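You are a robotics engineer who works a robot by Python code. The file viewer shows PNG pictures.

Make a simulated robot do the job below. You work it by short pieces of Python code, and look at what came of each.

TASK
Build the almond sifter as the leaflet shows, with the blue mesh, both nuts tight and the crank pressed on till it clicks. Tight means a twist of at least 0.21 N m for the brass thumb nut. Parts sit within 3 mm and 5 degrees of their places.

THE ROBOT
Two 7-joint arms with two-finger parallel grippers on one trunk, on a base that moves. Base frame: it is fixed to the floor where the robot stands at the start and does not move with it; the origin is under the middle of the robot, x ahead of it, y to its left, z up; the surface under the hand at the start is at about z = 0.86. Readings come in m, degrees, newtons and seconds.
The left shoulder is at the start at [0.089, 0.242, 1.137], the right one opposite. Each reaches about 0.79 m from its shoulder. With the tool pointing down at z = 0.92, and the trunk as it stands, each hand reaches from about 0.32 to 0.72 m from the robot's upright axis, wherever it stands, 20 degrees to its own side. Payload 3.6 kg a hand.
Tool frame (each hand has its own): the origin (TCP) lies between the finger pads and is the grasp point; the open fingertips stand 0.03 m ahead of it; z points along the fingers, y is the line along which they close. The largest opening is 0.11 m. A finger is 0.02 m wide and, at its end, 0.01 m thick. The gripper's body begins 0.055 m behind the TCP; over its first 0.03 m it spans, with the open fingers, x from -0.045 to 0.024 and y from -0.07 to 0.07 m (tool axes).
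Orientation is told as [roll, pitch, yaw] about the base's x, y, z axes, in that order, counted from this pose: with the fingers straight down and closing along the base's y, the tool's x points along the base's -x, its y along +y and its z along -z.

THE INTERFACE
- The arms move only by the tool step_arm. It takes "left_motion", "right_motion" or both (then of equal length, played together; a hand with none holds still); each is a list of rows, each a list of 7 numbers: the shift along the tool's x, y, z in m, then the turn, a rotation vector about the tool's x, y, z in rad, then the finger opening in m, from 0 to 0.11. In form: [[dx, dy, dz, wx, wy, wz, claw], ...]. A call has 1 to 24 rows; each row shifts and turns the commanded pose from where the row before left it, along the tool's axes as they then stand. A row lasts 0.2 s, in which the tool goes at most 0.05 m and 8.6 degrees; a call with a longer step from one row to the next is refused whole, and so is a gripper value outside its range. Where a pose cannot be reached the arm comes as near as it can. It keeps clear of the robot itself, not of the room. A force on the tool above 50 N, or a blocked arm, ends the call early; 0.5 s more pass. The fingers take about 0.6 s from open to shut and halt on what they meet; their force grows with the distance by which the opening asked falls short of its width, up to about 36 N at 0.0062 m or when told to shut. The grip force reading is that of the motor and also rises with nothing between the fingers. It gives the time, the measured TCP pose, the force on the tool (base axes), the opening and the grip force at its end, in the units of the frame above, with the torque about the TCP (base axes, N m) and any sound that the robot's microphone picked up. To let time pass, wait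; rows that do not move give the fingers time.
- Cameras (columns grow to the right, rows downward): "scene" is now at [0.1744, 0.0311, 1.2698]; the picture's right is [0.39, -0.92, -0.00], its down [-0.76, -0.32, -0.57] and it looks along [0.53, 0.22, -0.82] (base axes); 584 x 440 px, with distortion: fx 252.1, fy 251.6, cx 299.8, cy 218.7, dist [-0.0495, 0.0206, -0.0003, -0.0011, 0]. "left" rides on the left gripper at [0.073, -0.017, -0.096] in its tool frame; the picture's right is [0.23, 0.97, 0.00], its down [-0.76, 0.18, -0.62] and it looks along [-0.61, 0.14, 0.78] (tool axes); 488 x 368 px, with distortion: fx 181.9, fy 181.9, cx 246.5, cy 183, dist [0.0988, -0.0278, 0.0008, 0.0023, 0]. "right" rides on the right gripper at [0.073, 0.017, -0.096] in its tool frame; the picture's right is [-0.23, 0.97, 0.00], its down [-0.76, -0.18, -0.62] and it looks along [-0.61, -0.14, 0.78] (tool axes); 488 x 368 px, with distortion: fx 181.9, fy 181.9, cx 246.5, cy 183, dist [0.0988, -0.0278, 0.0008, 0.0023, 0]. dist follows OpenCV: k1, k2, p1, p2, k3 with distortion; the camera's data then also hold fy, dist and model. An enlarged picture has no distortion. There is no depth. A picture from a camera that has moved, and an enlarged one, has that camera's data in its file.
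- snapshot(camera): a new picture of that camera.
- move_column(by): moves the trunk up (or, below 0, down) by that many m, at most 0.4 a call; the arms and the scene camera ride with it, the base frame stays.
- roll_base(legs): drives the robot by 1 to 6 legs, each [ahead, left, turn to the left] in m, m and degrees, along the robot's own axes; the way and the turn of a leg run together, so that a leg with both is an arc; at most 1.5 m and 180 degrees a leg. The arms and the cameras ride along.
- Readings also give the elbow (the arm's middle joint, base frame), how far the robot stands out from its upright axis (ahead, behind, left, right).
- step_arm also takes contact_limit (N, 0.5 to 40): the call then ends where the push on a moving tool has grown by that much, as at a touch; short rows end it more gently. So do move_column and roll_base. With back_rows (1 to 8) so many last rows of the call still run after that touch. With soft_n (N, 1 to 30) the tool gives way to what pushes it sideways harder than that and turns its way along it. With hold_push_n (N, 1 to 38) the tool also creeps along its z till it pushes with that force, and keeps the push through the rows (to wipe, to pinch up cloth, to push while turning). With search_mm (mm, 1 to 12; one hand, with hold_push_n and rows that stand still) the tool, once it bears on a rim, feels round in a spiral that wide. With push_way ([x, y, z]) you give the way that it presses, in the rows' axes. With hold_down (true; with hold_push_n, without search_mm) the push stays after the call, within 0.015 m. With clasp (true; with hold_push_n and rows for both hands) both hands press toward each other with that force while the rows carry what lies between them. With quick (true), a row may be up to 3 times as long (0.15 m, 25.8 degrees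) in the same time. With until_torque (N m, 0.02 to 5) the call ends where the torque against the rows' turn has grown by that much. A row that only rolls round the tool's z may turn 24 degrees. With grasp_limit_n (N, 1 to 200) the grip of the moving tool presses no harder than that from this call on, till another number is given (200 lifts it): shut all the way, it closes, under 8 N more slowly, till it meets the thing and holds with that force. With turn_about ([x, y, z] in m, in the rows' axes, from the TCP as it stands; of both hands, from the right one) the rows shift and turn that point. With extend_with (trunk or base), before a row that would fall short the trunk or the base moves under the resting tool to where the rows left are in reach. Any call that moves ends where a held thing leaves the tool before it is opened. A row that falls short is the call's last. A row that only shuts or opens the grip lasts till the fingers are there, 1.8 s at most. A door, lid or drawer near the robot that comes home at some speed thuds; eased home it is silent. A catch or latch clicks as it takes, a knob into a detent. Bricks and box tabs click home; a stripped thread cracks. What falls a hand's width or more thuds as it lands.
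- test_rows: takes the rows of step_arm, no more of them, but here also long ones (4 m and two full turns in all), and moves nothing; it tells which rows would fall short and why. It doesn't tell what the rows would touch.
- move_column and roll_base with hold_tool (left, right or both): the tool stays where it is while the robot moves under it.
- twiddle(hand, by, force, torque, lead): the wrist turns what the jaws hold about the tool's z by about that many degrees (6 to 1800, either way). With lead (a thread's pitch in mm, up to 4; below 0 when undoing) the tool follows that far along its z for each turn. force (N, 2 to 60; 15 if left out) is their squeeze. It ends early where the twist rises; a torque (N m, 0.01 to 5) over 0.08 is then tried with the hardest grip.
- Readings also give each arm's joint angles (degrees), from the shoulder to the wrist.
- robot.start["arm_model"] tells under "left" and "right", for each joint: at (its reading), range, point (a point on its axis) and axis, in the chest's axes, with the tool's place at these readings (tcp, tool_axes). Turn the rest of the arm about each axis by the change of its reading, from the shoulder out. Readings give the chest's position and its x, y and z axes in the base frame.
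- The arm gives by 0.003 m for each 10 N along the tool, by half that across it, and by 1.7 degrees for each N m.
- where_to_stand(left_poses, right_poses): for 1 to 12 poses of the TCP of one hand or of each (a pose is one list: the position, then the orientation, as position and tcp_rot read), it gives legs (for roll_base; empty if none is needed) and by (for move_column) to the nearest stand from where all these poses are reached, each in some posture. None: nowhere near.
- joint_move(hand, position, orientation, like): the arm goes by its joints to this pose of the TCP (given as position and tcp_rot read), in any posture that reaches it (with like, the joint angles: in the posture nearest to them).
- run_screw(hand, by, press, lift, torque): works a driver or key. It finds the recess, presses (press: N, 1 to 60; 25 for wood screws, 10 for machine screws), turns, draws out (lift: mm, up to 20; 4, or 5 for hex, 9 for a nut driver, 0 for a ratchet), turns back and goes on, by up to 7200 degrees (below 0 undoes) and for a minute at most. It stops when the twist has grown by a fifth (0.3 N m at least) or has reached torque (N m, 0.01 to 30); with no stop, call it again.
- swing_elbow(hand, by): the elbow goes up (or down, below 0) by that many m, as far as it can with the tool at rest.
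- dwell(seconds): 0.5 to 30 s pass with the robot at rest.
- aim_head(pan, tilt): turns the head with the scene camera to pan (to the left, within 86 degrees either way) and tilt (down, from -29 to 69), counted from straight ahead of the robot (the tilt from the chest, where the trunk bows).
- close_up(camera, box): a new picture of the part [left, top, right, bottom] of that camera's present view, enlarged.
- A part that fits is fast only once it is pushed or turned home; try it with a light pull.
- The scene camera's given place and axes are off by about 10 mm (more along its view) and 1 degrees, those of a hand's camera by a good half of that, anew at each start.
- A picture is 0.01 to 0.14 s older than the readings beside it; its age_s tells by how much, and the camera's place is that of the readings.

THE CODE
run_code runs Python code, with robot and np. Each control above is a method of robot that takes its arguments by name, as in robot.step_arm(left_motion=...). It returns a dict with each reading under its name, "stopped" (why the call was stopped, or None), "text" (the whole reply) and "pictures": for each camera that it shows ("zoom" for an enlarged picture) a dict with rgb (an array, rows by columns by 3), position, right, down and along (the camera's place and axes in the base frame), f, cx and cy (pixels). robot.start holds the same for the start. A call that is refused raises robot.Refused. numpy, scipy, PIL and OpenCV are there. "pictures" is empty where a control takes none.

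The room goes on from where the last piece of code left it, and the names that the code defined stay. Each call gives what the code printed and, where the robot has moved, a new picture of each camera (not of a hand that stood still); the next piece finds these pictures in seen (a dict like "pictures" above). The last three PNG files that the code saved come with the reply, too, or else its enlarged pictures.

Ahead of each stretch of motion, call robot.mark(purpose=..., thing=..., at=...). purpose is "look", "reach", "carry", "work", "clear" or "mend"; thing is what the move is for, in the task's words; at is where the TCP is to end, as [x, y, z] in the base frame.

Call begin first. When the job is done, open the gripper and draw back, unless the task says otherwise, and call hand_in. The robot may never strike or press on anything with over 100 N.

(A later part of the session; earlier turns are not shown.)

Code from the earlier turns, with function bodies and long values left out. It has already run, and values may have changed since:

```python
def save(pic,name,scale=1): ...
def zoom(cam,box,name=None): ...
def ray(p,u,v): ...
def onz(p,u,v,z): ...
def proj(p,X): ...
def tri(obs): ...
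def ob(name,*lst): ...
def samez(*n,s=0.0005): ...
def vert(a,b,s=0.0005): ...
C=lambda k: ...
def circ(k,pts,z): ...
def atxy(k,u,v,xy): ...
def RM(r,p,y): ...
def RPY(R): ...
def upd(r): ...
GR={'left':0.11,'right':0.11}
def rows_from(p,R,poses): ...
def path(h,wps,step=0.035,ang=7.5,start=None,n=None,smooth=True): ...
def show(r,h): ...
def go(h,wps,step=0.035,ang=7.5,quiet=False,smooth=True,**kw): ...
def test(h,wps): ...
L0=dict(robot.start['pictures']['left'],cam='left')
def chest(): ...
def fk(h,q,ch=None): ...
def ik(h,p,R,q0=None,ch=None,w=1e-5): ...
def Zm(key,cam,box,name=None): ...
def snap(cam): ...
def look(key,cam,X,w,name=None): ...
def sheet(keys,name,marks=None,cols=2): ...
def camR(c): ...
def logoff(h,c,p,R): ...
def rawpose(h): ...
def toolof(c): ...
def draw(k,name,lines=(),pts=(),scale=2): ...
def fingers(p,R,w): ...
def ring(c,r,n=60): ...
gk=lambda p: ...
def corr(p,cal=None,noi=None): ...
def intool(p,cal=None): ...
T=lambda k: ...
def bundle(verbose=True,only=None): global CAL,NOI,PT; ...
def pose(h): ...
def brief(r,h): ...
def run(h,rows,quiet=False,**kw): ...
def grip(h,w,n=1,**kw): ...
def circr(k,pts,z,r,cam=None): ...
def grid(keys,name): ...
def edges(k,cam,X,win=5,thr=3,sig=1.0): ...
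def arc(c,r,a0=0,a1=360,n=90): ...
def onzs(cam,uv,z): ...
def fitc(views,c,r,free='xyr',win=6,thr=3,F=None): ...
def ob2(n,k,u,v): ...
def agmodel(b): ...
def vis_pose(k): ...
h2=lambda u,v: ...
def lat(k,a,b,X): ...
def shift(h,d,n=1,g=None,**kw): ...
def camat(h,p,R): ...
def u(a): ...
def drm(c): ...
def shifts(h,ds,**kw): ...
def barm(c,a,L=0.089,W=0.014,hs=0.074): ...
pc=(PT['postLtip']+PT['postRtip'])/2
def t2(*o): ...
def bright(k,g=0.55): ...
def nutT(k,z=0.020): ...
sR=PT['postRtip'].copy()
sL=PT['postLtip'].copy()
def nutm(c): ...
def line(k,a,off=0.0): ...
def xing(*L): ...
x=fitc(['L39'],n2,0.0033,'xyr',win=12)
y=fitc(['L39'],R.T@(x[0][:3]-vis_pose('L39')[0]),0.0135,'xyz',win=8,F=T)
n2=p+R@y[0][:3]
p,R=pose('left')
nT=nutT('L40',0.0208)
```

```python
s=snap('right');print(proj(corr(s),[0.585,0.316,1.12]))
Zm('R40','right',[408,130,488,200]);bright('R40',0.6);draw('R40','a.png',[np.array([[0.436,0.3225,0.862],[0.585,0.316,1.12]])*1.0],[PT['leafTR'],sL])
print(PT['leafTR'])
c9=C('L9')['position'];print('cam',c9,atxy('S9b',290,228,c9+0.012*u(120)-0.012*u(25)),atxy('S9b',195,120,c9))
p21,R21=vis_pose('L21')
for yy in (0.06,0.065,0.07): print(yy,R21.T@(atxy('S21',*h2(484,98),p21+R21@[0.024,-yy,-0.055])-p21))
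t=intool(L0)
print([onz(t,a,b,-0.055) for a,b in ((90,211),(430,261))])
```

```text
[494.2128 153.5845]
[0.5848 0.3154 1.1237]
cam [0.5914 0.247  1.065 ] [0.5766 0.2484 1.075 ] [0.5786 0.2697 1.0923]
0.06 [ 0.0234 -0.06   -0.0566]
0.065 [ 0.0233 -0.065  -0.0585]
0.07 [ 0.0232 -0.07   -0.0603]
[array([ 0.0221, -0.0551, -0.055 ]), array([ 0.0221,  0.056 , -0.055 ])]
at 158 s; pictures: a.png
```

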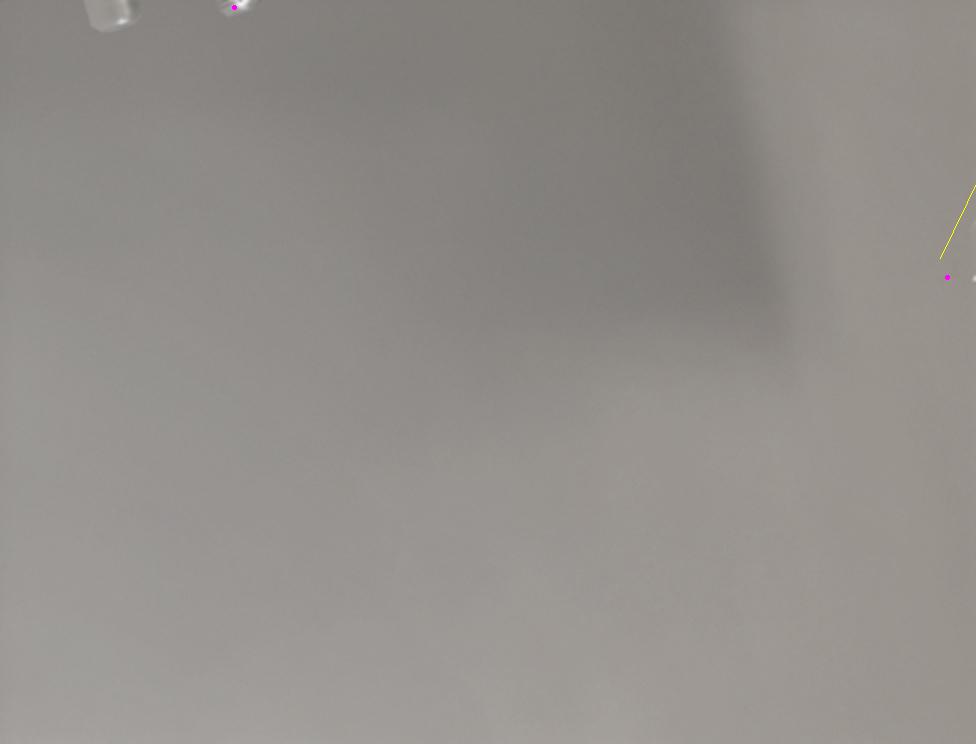

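```python
r=run('left',[[0.0009,0.0008,0.0003,0,0,0,0.035],[0,0,0,0,0,0,0.0]],grasp_limit_n=20)
assert 0.023<r['left_grip_width']<0.031
robot.mark(purpose='carry',thing='second brass thumb nut',at=[round(sL[0],4),round(sL[1],4),1.0735])
p,R=pose('left')
r=go('left',[(p+[0,0,0.045],None,None),([0.54,0.185,1.112],RM(0,0,-45),None),([sL[0],sL[1]-0.0005,1.11],RM(0,0,-40),None),([sL[0],sL[1]-0.0005,1.0875],None,None)],step=0.032)
p,R=pose('left');print(p,RPY(R))
nT=nutT('L41',0.0211)
look('L41w','left',p+R@nT,150)
look('S41','scene',sL+[0,0,0.005],45);look('R41','right',sL+[0,0,0.005],50)
for k,n in (('L41w','a'),('S41','b'),('R41','c')): bright(k,0.75);draw(k,n+'.png')
```

```text
t: 159.6 | left_position: [0.3542, 0.0363, 0.9042] | left_tcp_rot: [0.0, -0.3, -50.0] | left_ft_force: [-0.8, -0.4, -0.5] | left_ft_torque: [0.01, 0.02, -0.02] | left_grip_width: 0.0272 | left_finger_force: 17.8 | left_joint angles: [77.9, 21.1, -92.6, 115.1, 103.9, -107.9, 79.2] | left_elbow: [0.349, 0.3262, 1.1105] | left joints allow a turn about the tool's z of: [270.0, -100.0]
t: 163.5 | left_position: [0.6478, 0.2589, 1.0893] | left_tcp_rot: [0.2, 0.3, -40.4] | left_ft_force: [0.0, -0.3, 1.2] | left_ft_torque: [-0.01, -0.01, 0.03] | left_grip_width: 0.0272 | left_finger_force: 17.1 | left_joint angles: [99.4, 19.2, -75.3, 38.0, 123.5, -126.5, 22.4] | left_elbow: [0.37, 0.3152, 1.2276] | left joints allow a turn about the tool's z of: [200.0, -160.0]
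[0.6478 0.2586 1.0892] [  0.2372   0.2932 -40.3037]
(array([-0.0003, -0.    ,  0.0211,  0.0033]), [90], 0.0) (array([-0.0003,  0.    ,  0.0211,  0.0136]), [80], 0.04)
at 163 s; pictures: scene, left, a.png, b.png, c.png
```

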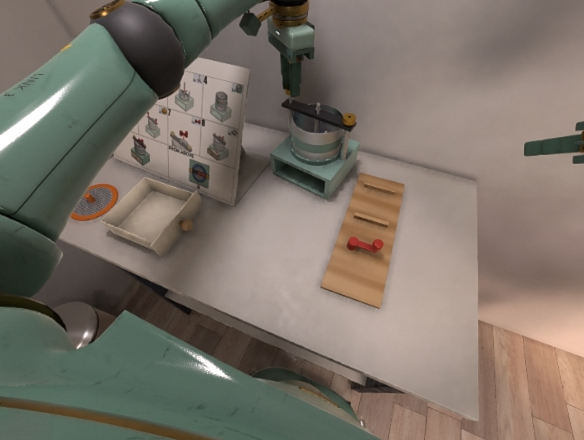

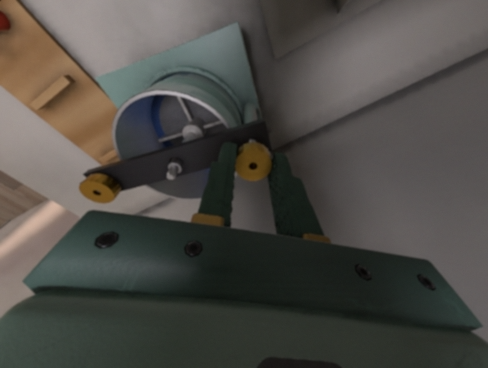

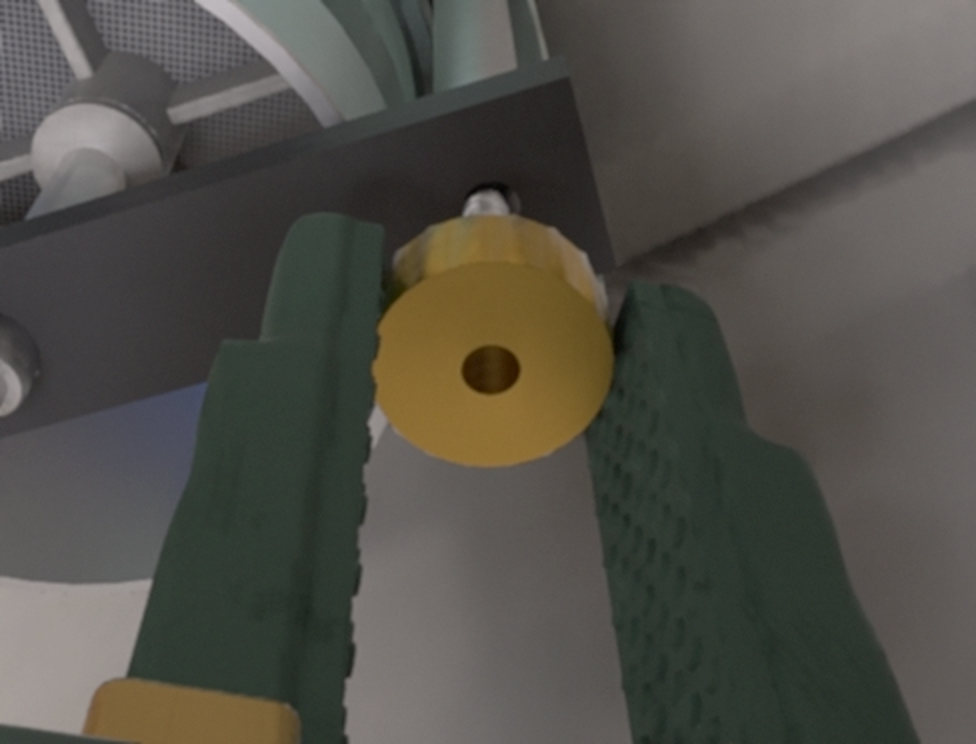

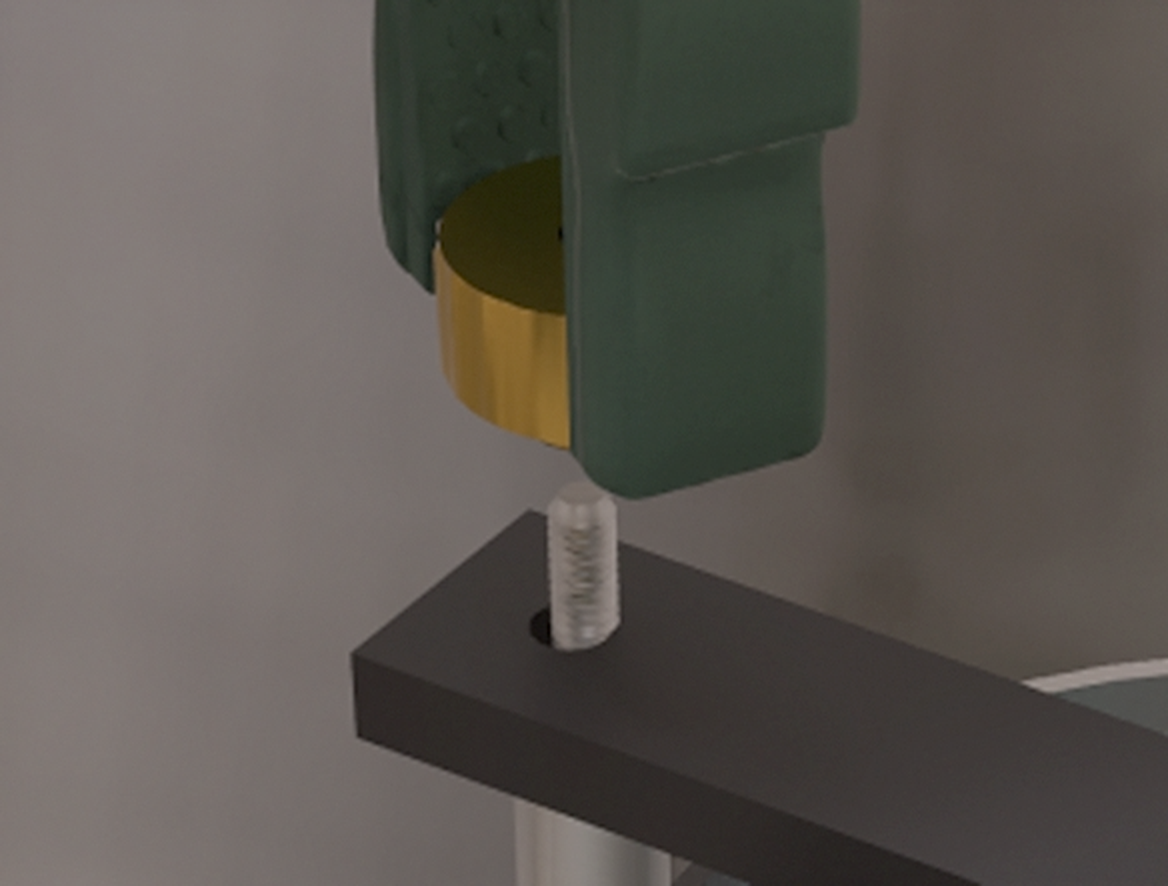

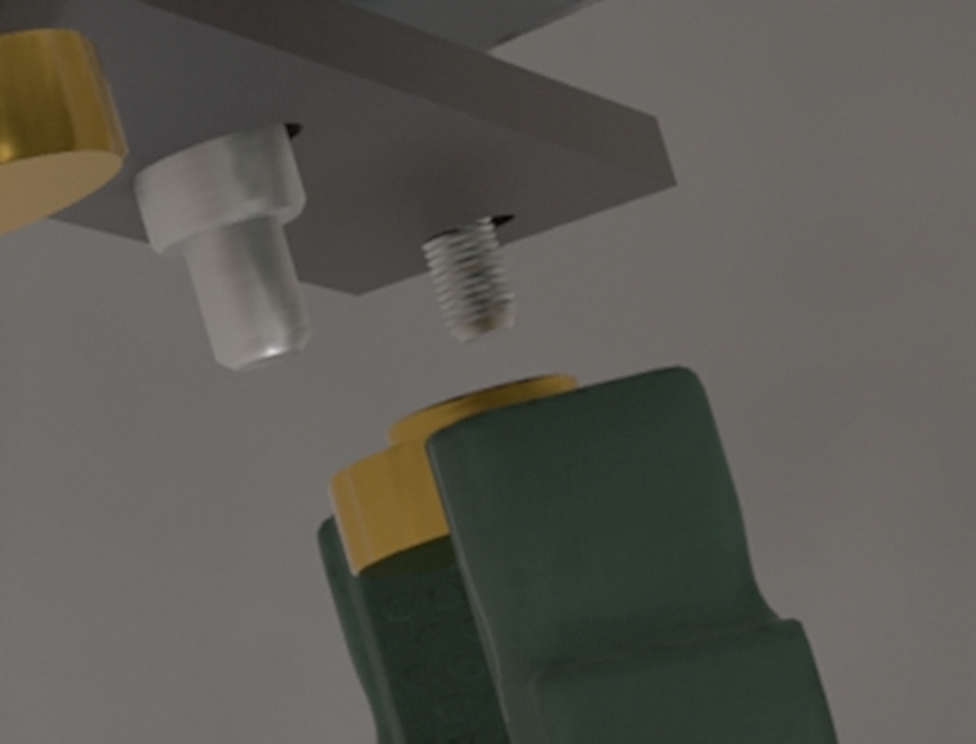

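```python
st=xing(line('S41',(582,493)),line('S41',(586,628)),line('R41',(486,333)),line('R41',(459,235)))
Sn=[line('S41',(441,235),-0.0135),line('S41',(558,233),-0.0033)]
bo=xing(*Sn,line('R41',(389,433)),line('R41',(577,381)))
nu=xing(*Sn,line('R41',(329,483),0.014),line('R41',(354,570),0.014))
print(st,bo-st,nu-st)
a=lat('L41w',(463,213),(511,213),st);b=lat('L41w',(462,369),(520,369),st);print(a,b,b[0]-a[0],(bo-st)@a[1])
print(atxy('S41',*h2(595,235),bo),atxy('S41',*h2(582,493),st))
```

```text
[0.6455 0.2594] [ 0.0013 -0.002 ] [ 0.0012 -0.0019]
(np.float64(0.0007469443828394488), array([0.3726, 0.928 ]), np.float64(0.0063290515042565615)) (np.float64(-0.00010802058300610158), array([0.3838, 0.9234]), np.float64(0.006221194503884479)) -0.0008549649658455504 -0.0013584861038428828
[0.6466 0.2579 1.0683] [0.6455 0.2594 1.0462]
at 163 s; pictures: none, as the robot has not moved
```

```python
p,R=pose('left'); nb=np.array([0,0,0.037]); b=p+R@nb+[-0.0011,0.0016,-0.0035]; B=RM(0.15,0.2,-40.3)
r=go('left',[(b-B@nb,B,None)],step=0.002)
p,R=pose('left');print(p,RPY(R))
look('L42w','left',p+R@nT,150)
look('S42','scene',sL+[0,0,0.005],45);look('R42','right',sL+[0,0,0.005],50)
for k,n in (('L42w','a'),('S42','b'),('R42','c')): bright(k,0.75);draw(k,n+'.png')
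```

```text
t: 164.5 | left_position: [0.6452, 0.2585, 1.0845] | left_tcp_rot: [0.2, 0.4, -40.3] | left_ft_force: [0.8, -0.3, -0.1] | left_ft_torque: [0.0, 0.01, 0.0] | left_grip_width: 0.0272 | left_finger_force: 17.3 | left_joint angles: [98.9, 20.0, -75.3, 39.5, 123.4, -126.2, 22.9] | left_elbow: [0.366, 0.3228, 1.225] | left joints allow a turn about the tool's z of: [200.0, -160.0]
[0.6461 0.2593 1.0841] [  0.2118   0.3549 -40.2714]
at 165 s; pictures: scene, left, a.png, b.png, c.png
```

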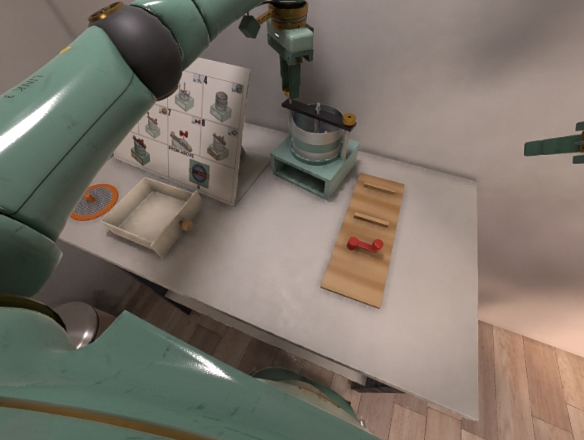

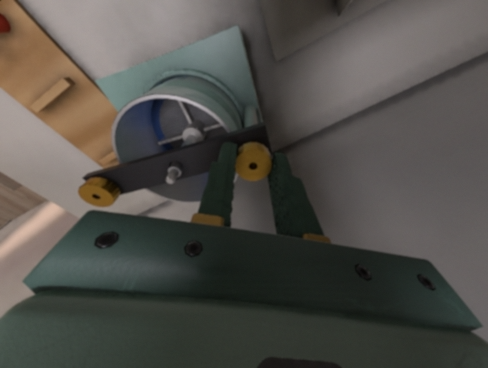

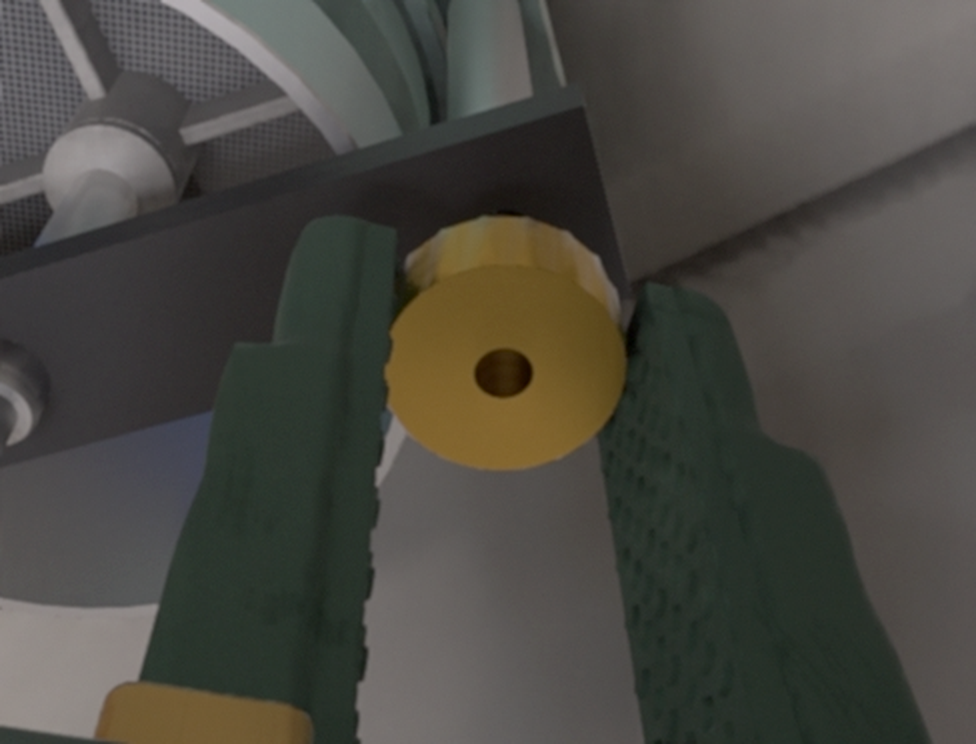

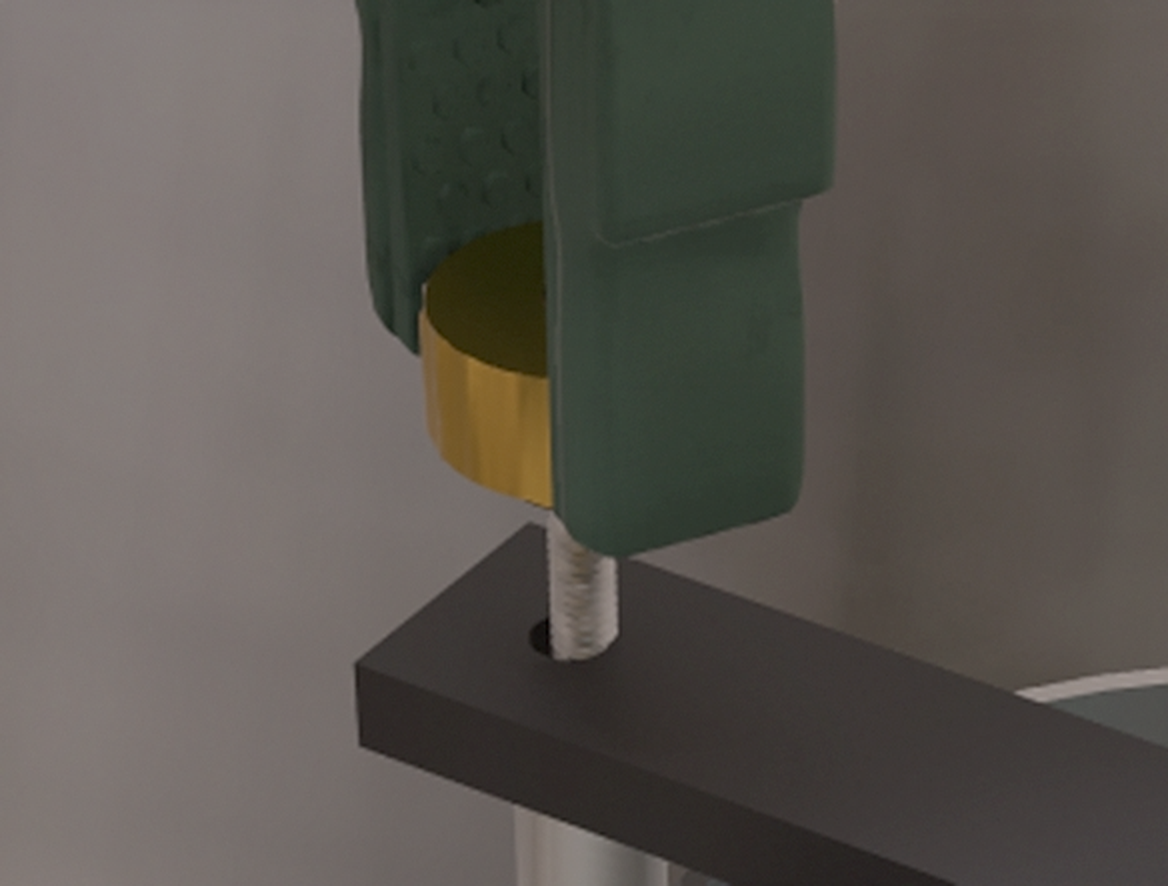

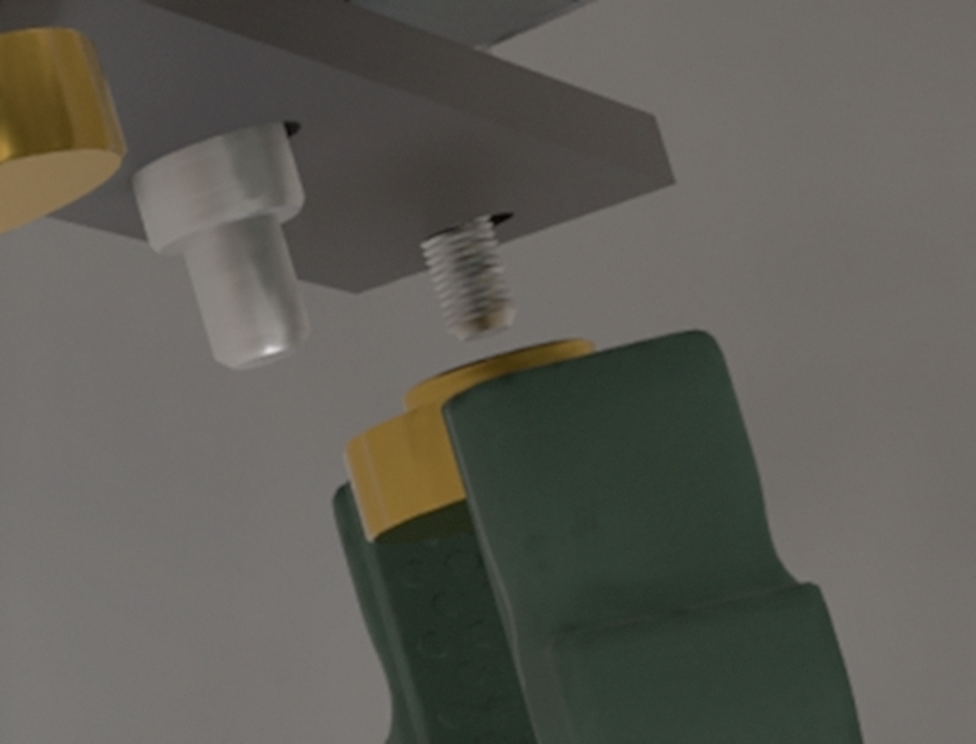

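```python
st=xing(line('S42',(585,638)),line('R42',(485,332)),line('R42',(458,234)))
Sn=[line('S42',(427,299),-0.0135)]
bo=xing(*Sn,line('R42',(405,398)),line('R42',(594,346)))
e=bo-st;print(e)
if np.linalg.norm(e)<0.0011:
    r=shifts('left',[[-e[0]*.6,-e[1]*.6,-0.001]]+[[0,0,-0.0015]]*8,contact_limit=4)
    p,R=pose('left');print(p,RPY(R))
    nT=nutT('L43',0.0211)
    look('S43','scene',sL+[0,0,0.005],45,'a.png');look('R43','right',sL+[0,0,0.005],50,'b.png')
```

```text
[-0.0009 -0.0018]
at 165 s; pictures: none, as the robot has not moved
```

```python
r=shifts('left',[[0.0005,0.0011,-0.0003],[0,0,-0.001]]+[[0,0,-0.0015]]*7,contact_limit=4)
p,R=pose('left');print(p,RPY(R))
nT=nutT('L43',0.0211)
look('S43','scene',sL+[0,0,0.005],45,'a.png');look('R43','right',sL+[0,0,0.005],50,'b.png')
```

```text
t: 167.1 | left_position: [0.6461, 0.2594, 1.0731] | left_tcp_rot: [0.1, 0.4, -40.3] | left_ft_force: [-2.4, -0.2, -1.0] | left_ft_torque: [-0.02, 0.04, 0.01] | left_grip_width: 0.0272 | left_finger_force: 17.0 | left_joint angles: [97.7, 20.0, -75.2, 39.4, 122.1, -124.8, 21.9] | left_elbow: [0.3691, 0.3251, 1.221] | left joints allow a turn about the tool's z of: [200.0, -160.0] | stopped in row 9 (left hand): the force on the tool changed by as much as was asked; the commanded pose now lies on the row's line, as far along as the tool got
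[0.6467 0.2596 1.0731] [  0.0859   0.3962 -40.2358]
(array([ 0.0001, -0.0001,  0.0211,  0.0033]), [90], 0.0) (array([ 0.0001, -0.    ,  0.0211,  0.0136]), [79], 0.05)
at 167 s; pictures: scene, left, a.png, b.png
```

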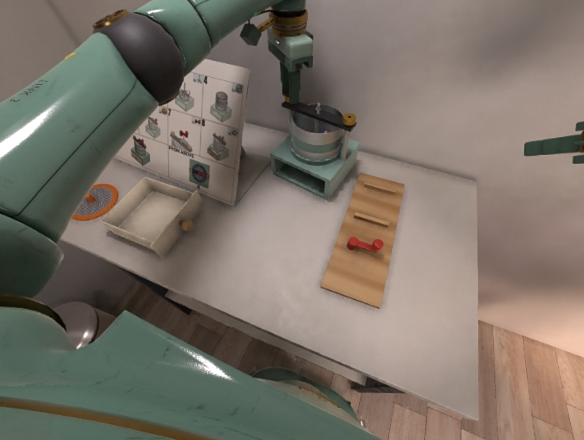

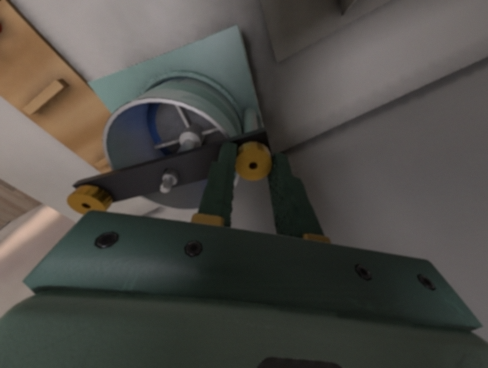

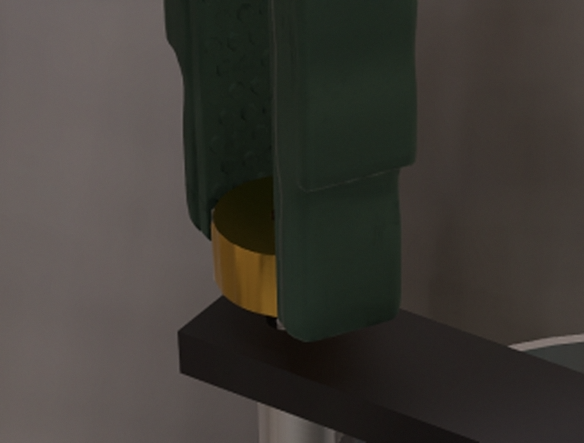

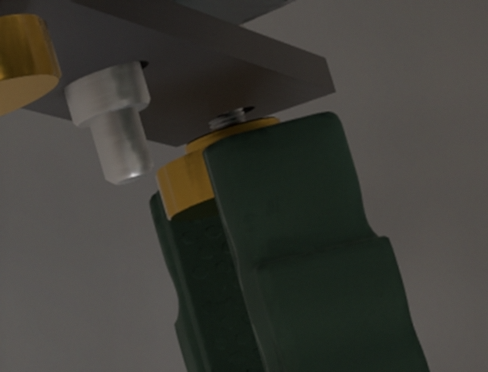

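```python
robot.mark(purpose='work',thing='second brass thumb nut',at=[0.6464,0.2596,1.069])
r=upd(robot.twiddle(hand='left',by=1800,force=12,torque=0.30,lead=1.0)); brief(r,'left'); GR['left']=r['left_grip_width']
p,R=pose('left');print(p,RPY(R))
nT=nutT('L44',0.0211);draw('L44','c.png',scale=1)
look('S44','scene',sL+[0,0,0.005],45,'a.png');look('R44','right',sL+[0,0,0.005],50,'b.png')
```

```text
t: 233.4 | left_position: [0.6469, 0.2594, 1.0689] | left_tcp_rot: [-0.3, 0.3, -69.9] | left_ft_force: [-0.3, -1.3, 0.4] | left_mean force: [-0.83, 0.1, 0.6] | left_ft_torque: [0.03, -0.02, -0.01] | left_grip_width: 0.0427 | left_finger_force: 0.1 | left_joint angles: [87.2, 13.5, -37.2, 39.4, 99.2, -144.3, -0.8] | left_elbow: [0.3713, 0.2963, 1.1775] | fingers rolled: 1467.0 | strokes: 11 | stopped: the twist at the wrist rose to the torque asked for
[0.6472 0.2591 1.0695] [ -0.2683   0.25   -69.847 ]
(array([ 0.0007, -0.0011,  0.0211,  0.0033]), [88], 0.04) (array([ 0.0006, -0.0011,  0.0211,  0.0135]), [82], 0.04)
at 233 s; pictures: scene, left, c.png, a.png, b.png
```

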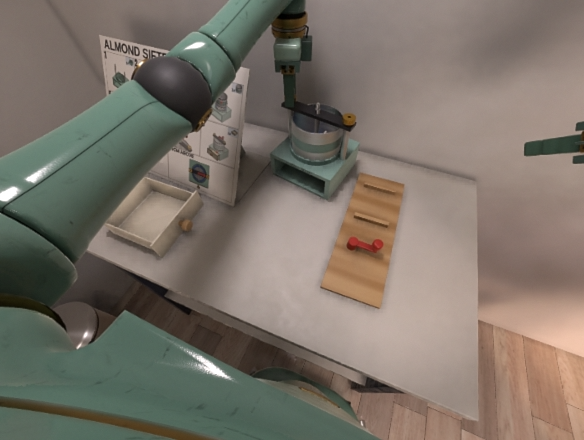

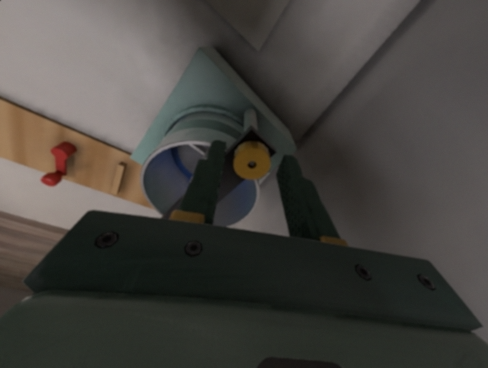

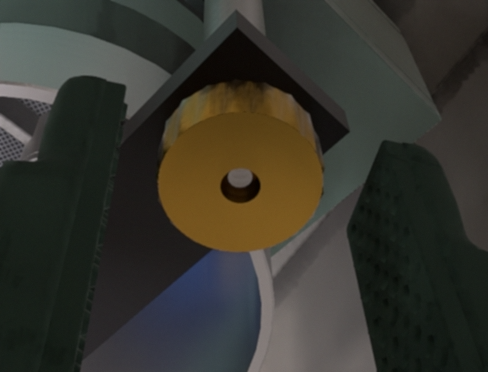

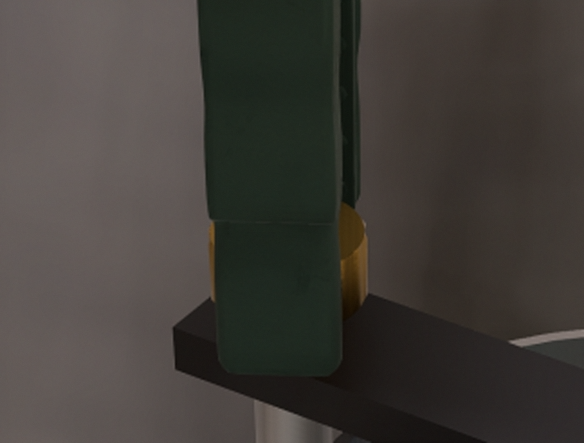

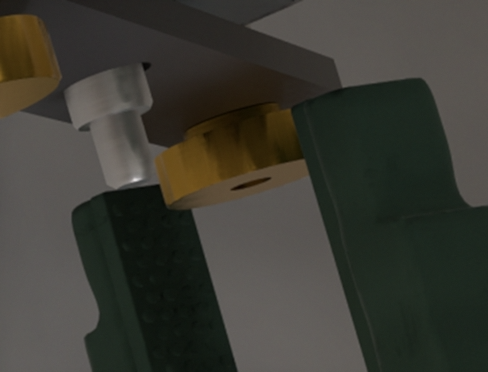

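```python
hub=PT['hub'].copy()
kn=tri([(C('S_board'),327,224),(C('L_board'),175,199),(C('R_board'),214,211),(C('S_crank'),441,183)]);print(hub,kn)
e1=onz(C('S_crank'),213,160,0.880);e2=onz(C('S_crank'),361,210,0.880);print(np.degrees(np.arctan2(*(e2-e1)[1::-1])))
ca=np.degrees(np.arctan2(*(kn[0]-hub)[1::-1]));print(ca)
robot.mark(purpose='clear',thing='second brass thumb nut',at=[0.635,0.245,1.108])
p,R=pose('left')
r=go('left',[(p+[0,0,0.028],None,0.042),([0.635,0.245,1.108],None,None)],step=0.025,quiet=True)
robot.mark(purpose='reach',thing='crank',at=[round(hub[0],4),round(hub[1],4),0.902])
r=go('left',[([0.54,0.145,1.10],RM(0,0,-76),0.044),([hub[0]+0.003,hub[1]+0.004,0.975],RM(0,0,ca),0.044),([hub[0],hub[1],0.935],None,0.044)],step=0.038)
p,R=pose('left');print(p,RPY(R))
look('L45','left',hub+[0,-0.015,0.005],130);look('S45','scene',hub+[0,-0.02,0],60)
draw('L45','a.png',[ring(hub,0.012),ring(hub-[0,0,0.023],0.012)]+fingers(p,R,0.044),[kn[0]])
look('R45','right',pc-[0,0,0.01],70,'b.png');look('S45s','scene',pc,80,'c.png')
```

```text
[0.4359 0.0257 0.8894] (array([ 0.4377, -0.0221,  0.9105]), array([1.5193, 0.6156, 1.3682, 0.8781]))
-89.96574441982202
-87.80449336777754
t: 236.9 | left_position: [0.4367, 0.0237, 0.9342] | left_tcp_rot: [-0.1, -0.2, -87.9] | left_ft_force: [-0.8, 1.0, 0.0] | left_ft_torque: [-0.02, 0.03, -0.03] | left_grip_width: 0.0427 | left_finger_force: 0.1 | left_joint angles: [70.5, 15.0, -73.1, 98.1, 110.7, -127.4, 34.0] | left_elbow: [0.3432, 0.2953, 1.0786] | left joints allow a turn about the tool's z of: [220.0, -150.0]
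[0.437  0.0238 0.9348] [ -0.059   -0.2235 -87.8844]
at 237 s; pictures: scene, left, a.png, b.png, c.png
```

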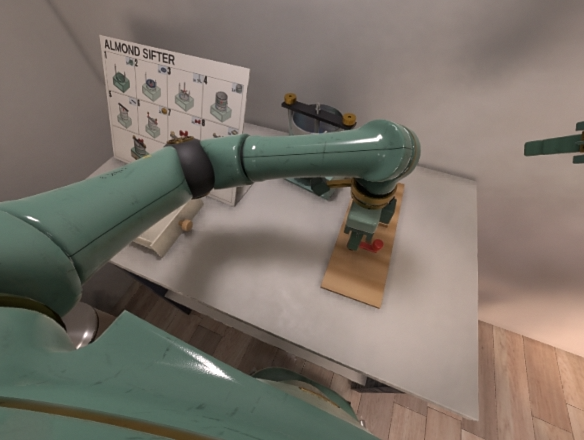

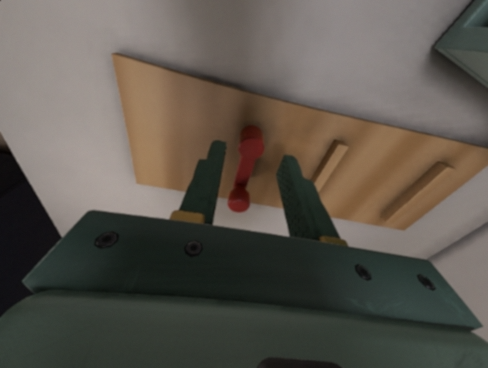

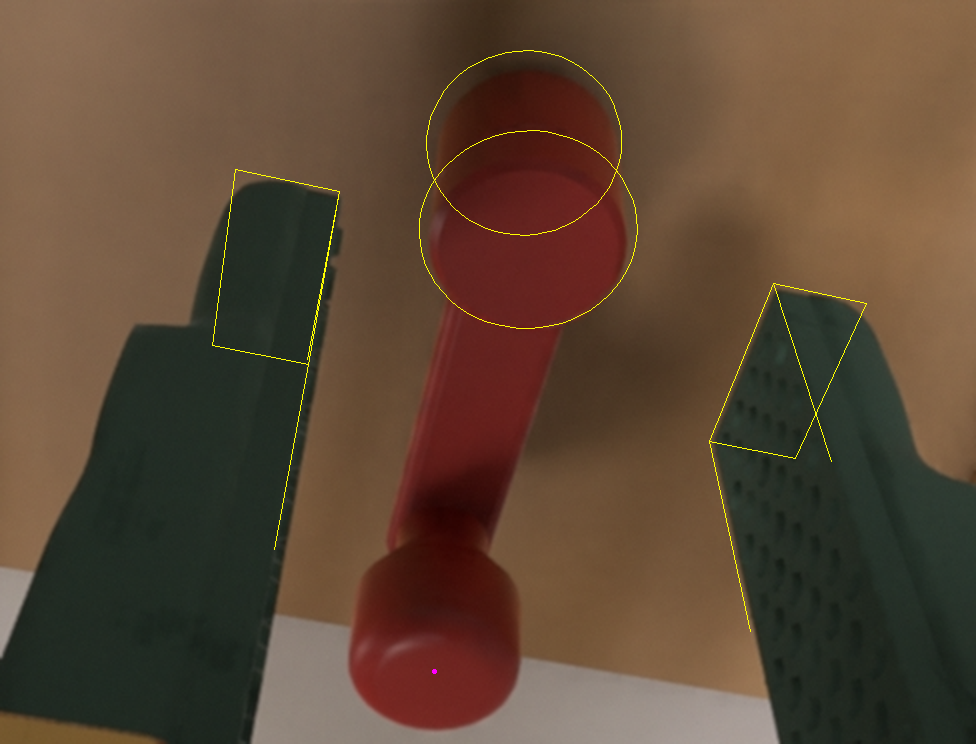

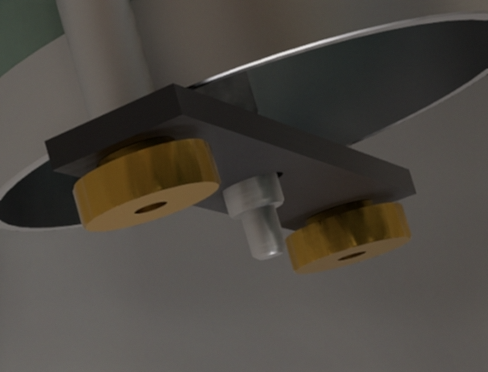

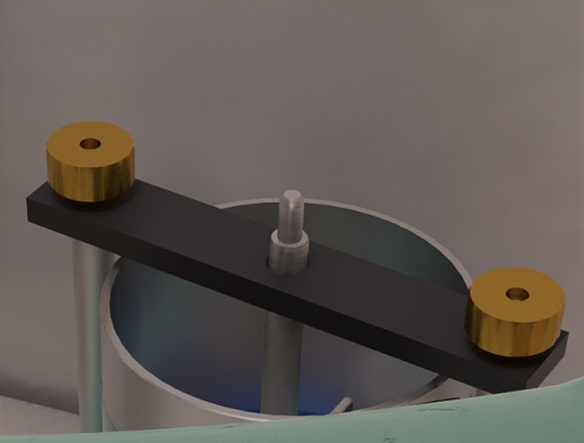

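```python
hb=tri([(C('L45'),*h2(529,254)),(C('S_crank'),156,164),(C('L7c'),341,295)]);print(hb)
for a,b in (((449,310),(393,540)),((561,330),(494,545))):
    e1=onz(C('L45'),*h2(*a),0.884);e2=onz(C('L45'),*h2(*b),0.884);print(np.degrees(np.arctan2(*(e2-e1)[1::-1])))
pv,_=vis_pose('L45'); hub=onz(C('L45'),*h2(529,254),hb[0][2])+(p-pv);print(hub)
kk=onz(C('L45'),*h2(437,684),0.913)+(p-pv);ca=np.degrees(np.arctan2(*(kk-hub)[1::-1]));print(kk,ca)
r=go('left',[([hub[0],hub[1],0.9025],RM(0,0,ca),0.036)],step=0.014)
p,R=pose('left');print(p,RPY(R))
look('L46','left',hub+[0,-0.005,0.0],130)
draw('L46','a.png',[ring([p[0],p[1],hub[2]],0.011),ring([p[0],p[1],0.866],0.011)]+fingers(p,R,0.036))
```

```text
(array([0.4363, 0.0251, 0.8904]), array([1.0288, 0.3785, 0.8056]))
-87.7367963925021
-88.06768237335824
[0.4362 0.0238 0.8897]
[ 0.4376 -0.0218  0.9124] -88.13425329813384
t: 238.3 | left_position: [0.4353, 0.0263, 0.9034] | left_tcp_rot: [-0.1, -0.1, -87.9] | left_ft_force: [-0.2, 0.0, 0.4] | left_ft_torque: [0.02, 0.04, 0.02] | left_grip_width: 0.0358 | left_finger_force: 0.1 | left_joint angles: [66.0, 14.9, -73.1, 96.5, 104.3, -124.6, 30.1] | left_elbow: [0.3335, 0.292, 1.0554] | left joints allow a turn about the tool's z of: [210.0, -150.0]
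[0.4357 0.0267 0.9031] [ -0.1325  -0.1532 -87.9545]
at 238 s; pictures: scene, left, a.png
```

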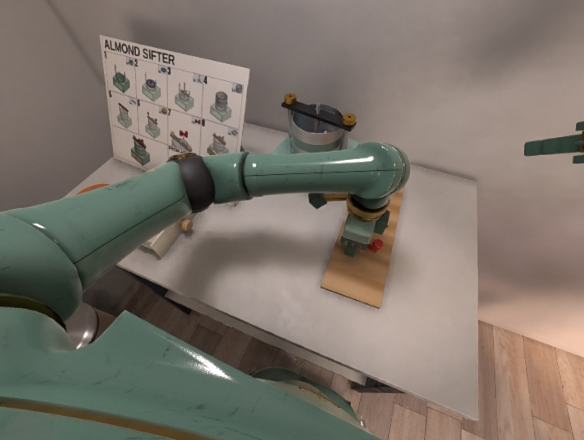

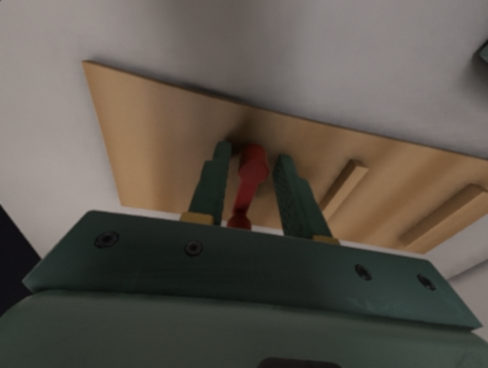

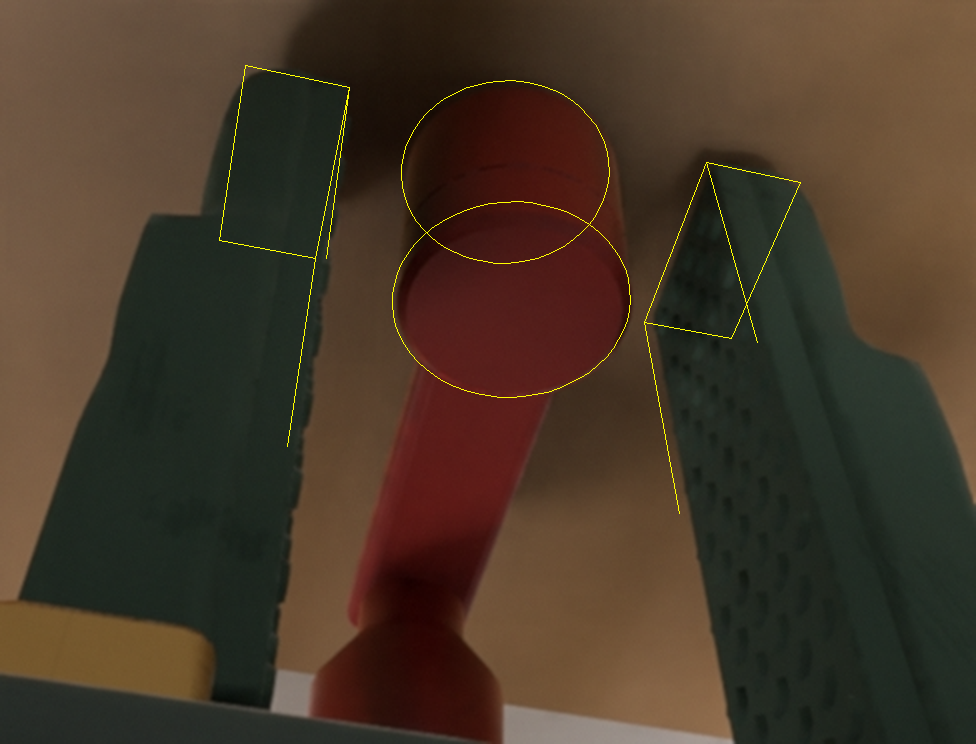

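```python
shv=tri([(C('S45s'),291.5,194.5),(C('R45'),267,256)]);print(shv)
nl=tri([(C('S45s'),90.5,144),(C('R45'),352,256)]);nr=tri([(C('S45s'),518,294.5),(C('R45'),150.5,208)]);print(nl,nr)
sh=shv[0]+[0.001,0.0003,0]
r=grip('left',0.0,grasp_limit_n=200)
assert 0.017<r['left_grip_width']<0.025
robot.mark(purpose='carry',thing='crank',at=[round(sh[0],4),round(sh[1],4),1.09])
p,R=pose('left')
r=go('left',[(p+[0,0,0.045],None,None),([0.53,0.115,1.118],RM(0,0,-96),None),([sh[0],sh[1],1.118],RM(0,0,-100.2),None),([sh[0],sh[1],1.098],None,None)],step=0.032)
p,R=pose('left');print(p,RPY(R))
look('L47','left',p+R@[0,0,0.03],110)
look('S47','scene',sh+[0,0,0.01],55);look('R47','right',sh+[0,0,0.01],60)
for k,n in (('L47','a'),('S47','b'),('R47','c')): bright(k,0.75);draw(k,n+'.png')
```

```text
(array([0.6334, 0.1884, 1.0549]), array([0.2877, 0.2877]))
(array([0.6452, 0.2592, 1.0492]), array([0.2222, 0.2222])) (array([0.6192, 0.1137, 1.0492]), array([0.3034, 0.3034]))
t: 238.9 | left_position: [0.4354, 0.0263, 0.9033] | left_tcp_rot: [-0.2, -0.1, -87.9] | left_ft_force: [-0.1, 0.4, -0.6] | left_mean force: [-0.21, 0.27, 0.21] | left_ft_torque: [-0.02, 0.02, -0.02] | left_grip_width: 0.0208 | left_finger_force: 35.9 | left_joint angles: [66.0, 14.8, -73.1, 96.3, 104.3, -124.5, 29.9] | left_elbow: [0.3335, 0.292, 1.0554] | left joints allow a turn about the tool's z of: [210.0, -150.0]
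t: 242.2 | left_position: [0.6327, 0.1851, 1.0992] | left_tcp_rot: [0.2, 0.2, -100.3] | left_ft_force: [0.3, -0.6, 0.1] | left_ft_torque: [0.01, 0.02, -0.03] | left_grip_width: 0.0208 | left_finger_force: 36.2 | left_joint angles: [94.7, 13.9, -61.5, 46.0, 120.2, -137.9, -20.0] | left_elbow: [0.376, 0.2911, 1.2104] | left joints allow a turn about the tool's z of: [160.0, -210.0]
[0.6335 0.1844 1.0987] [   0.1978    0.1421 -100.3007]
at 242 s; pictures: scene, left, a.png, b.png, c.png
```

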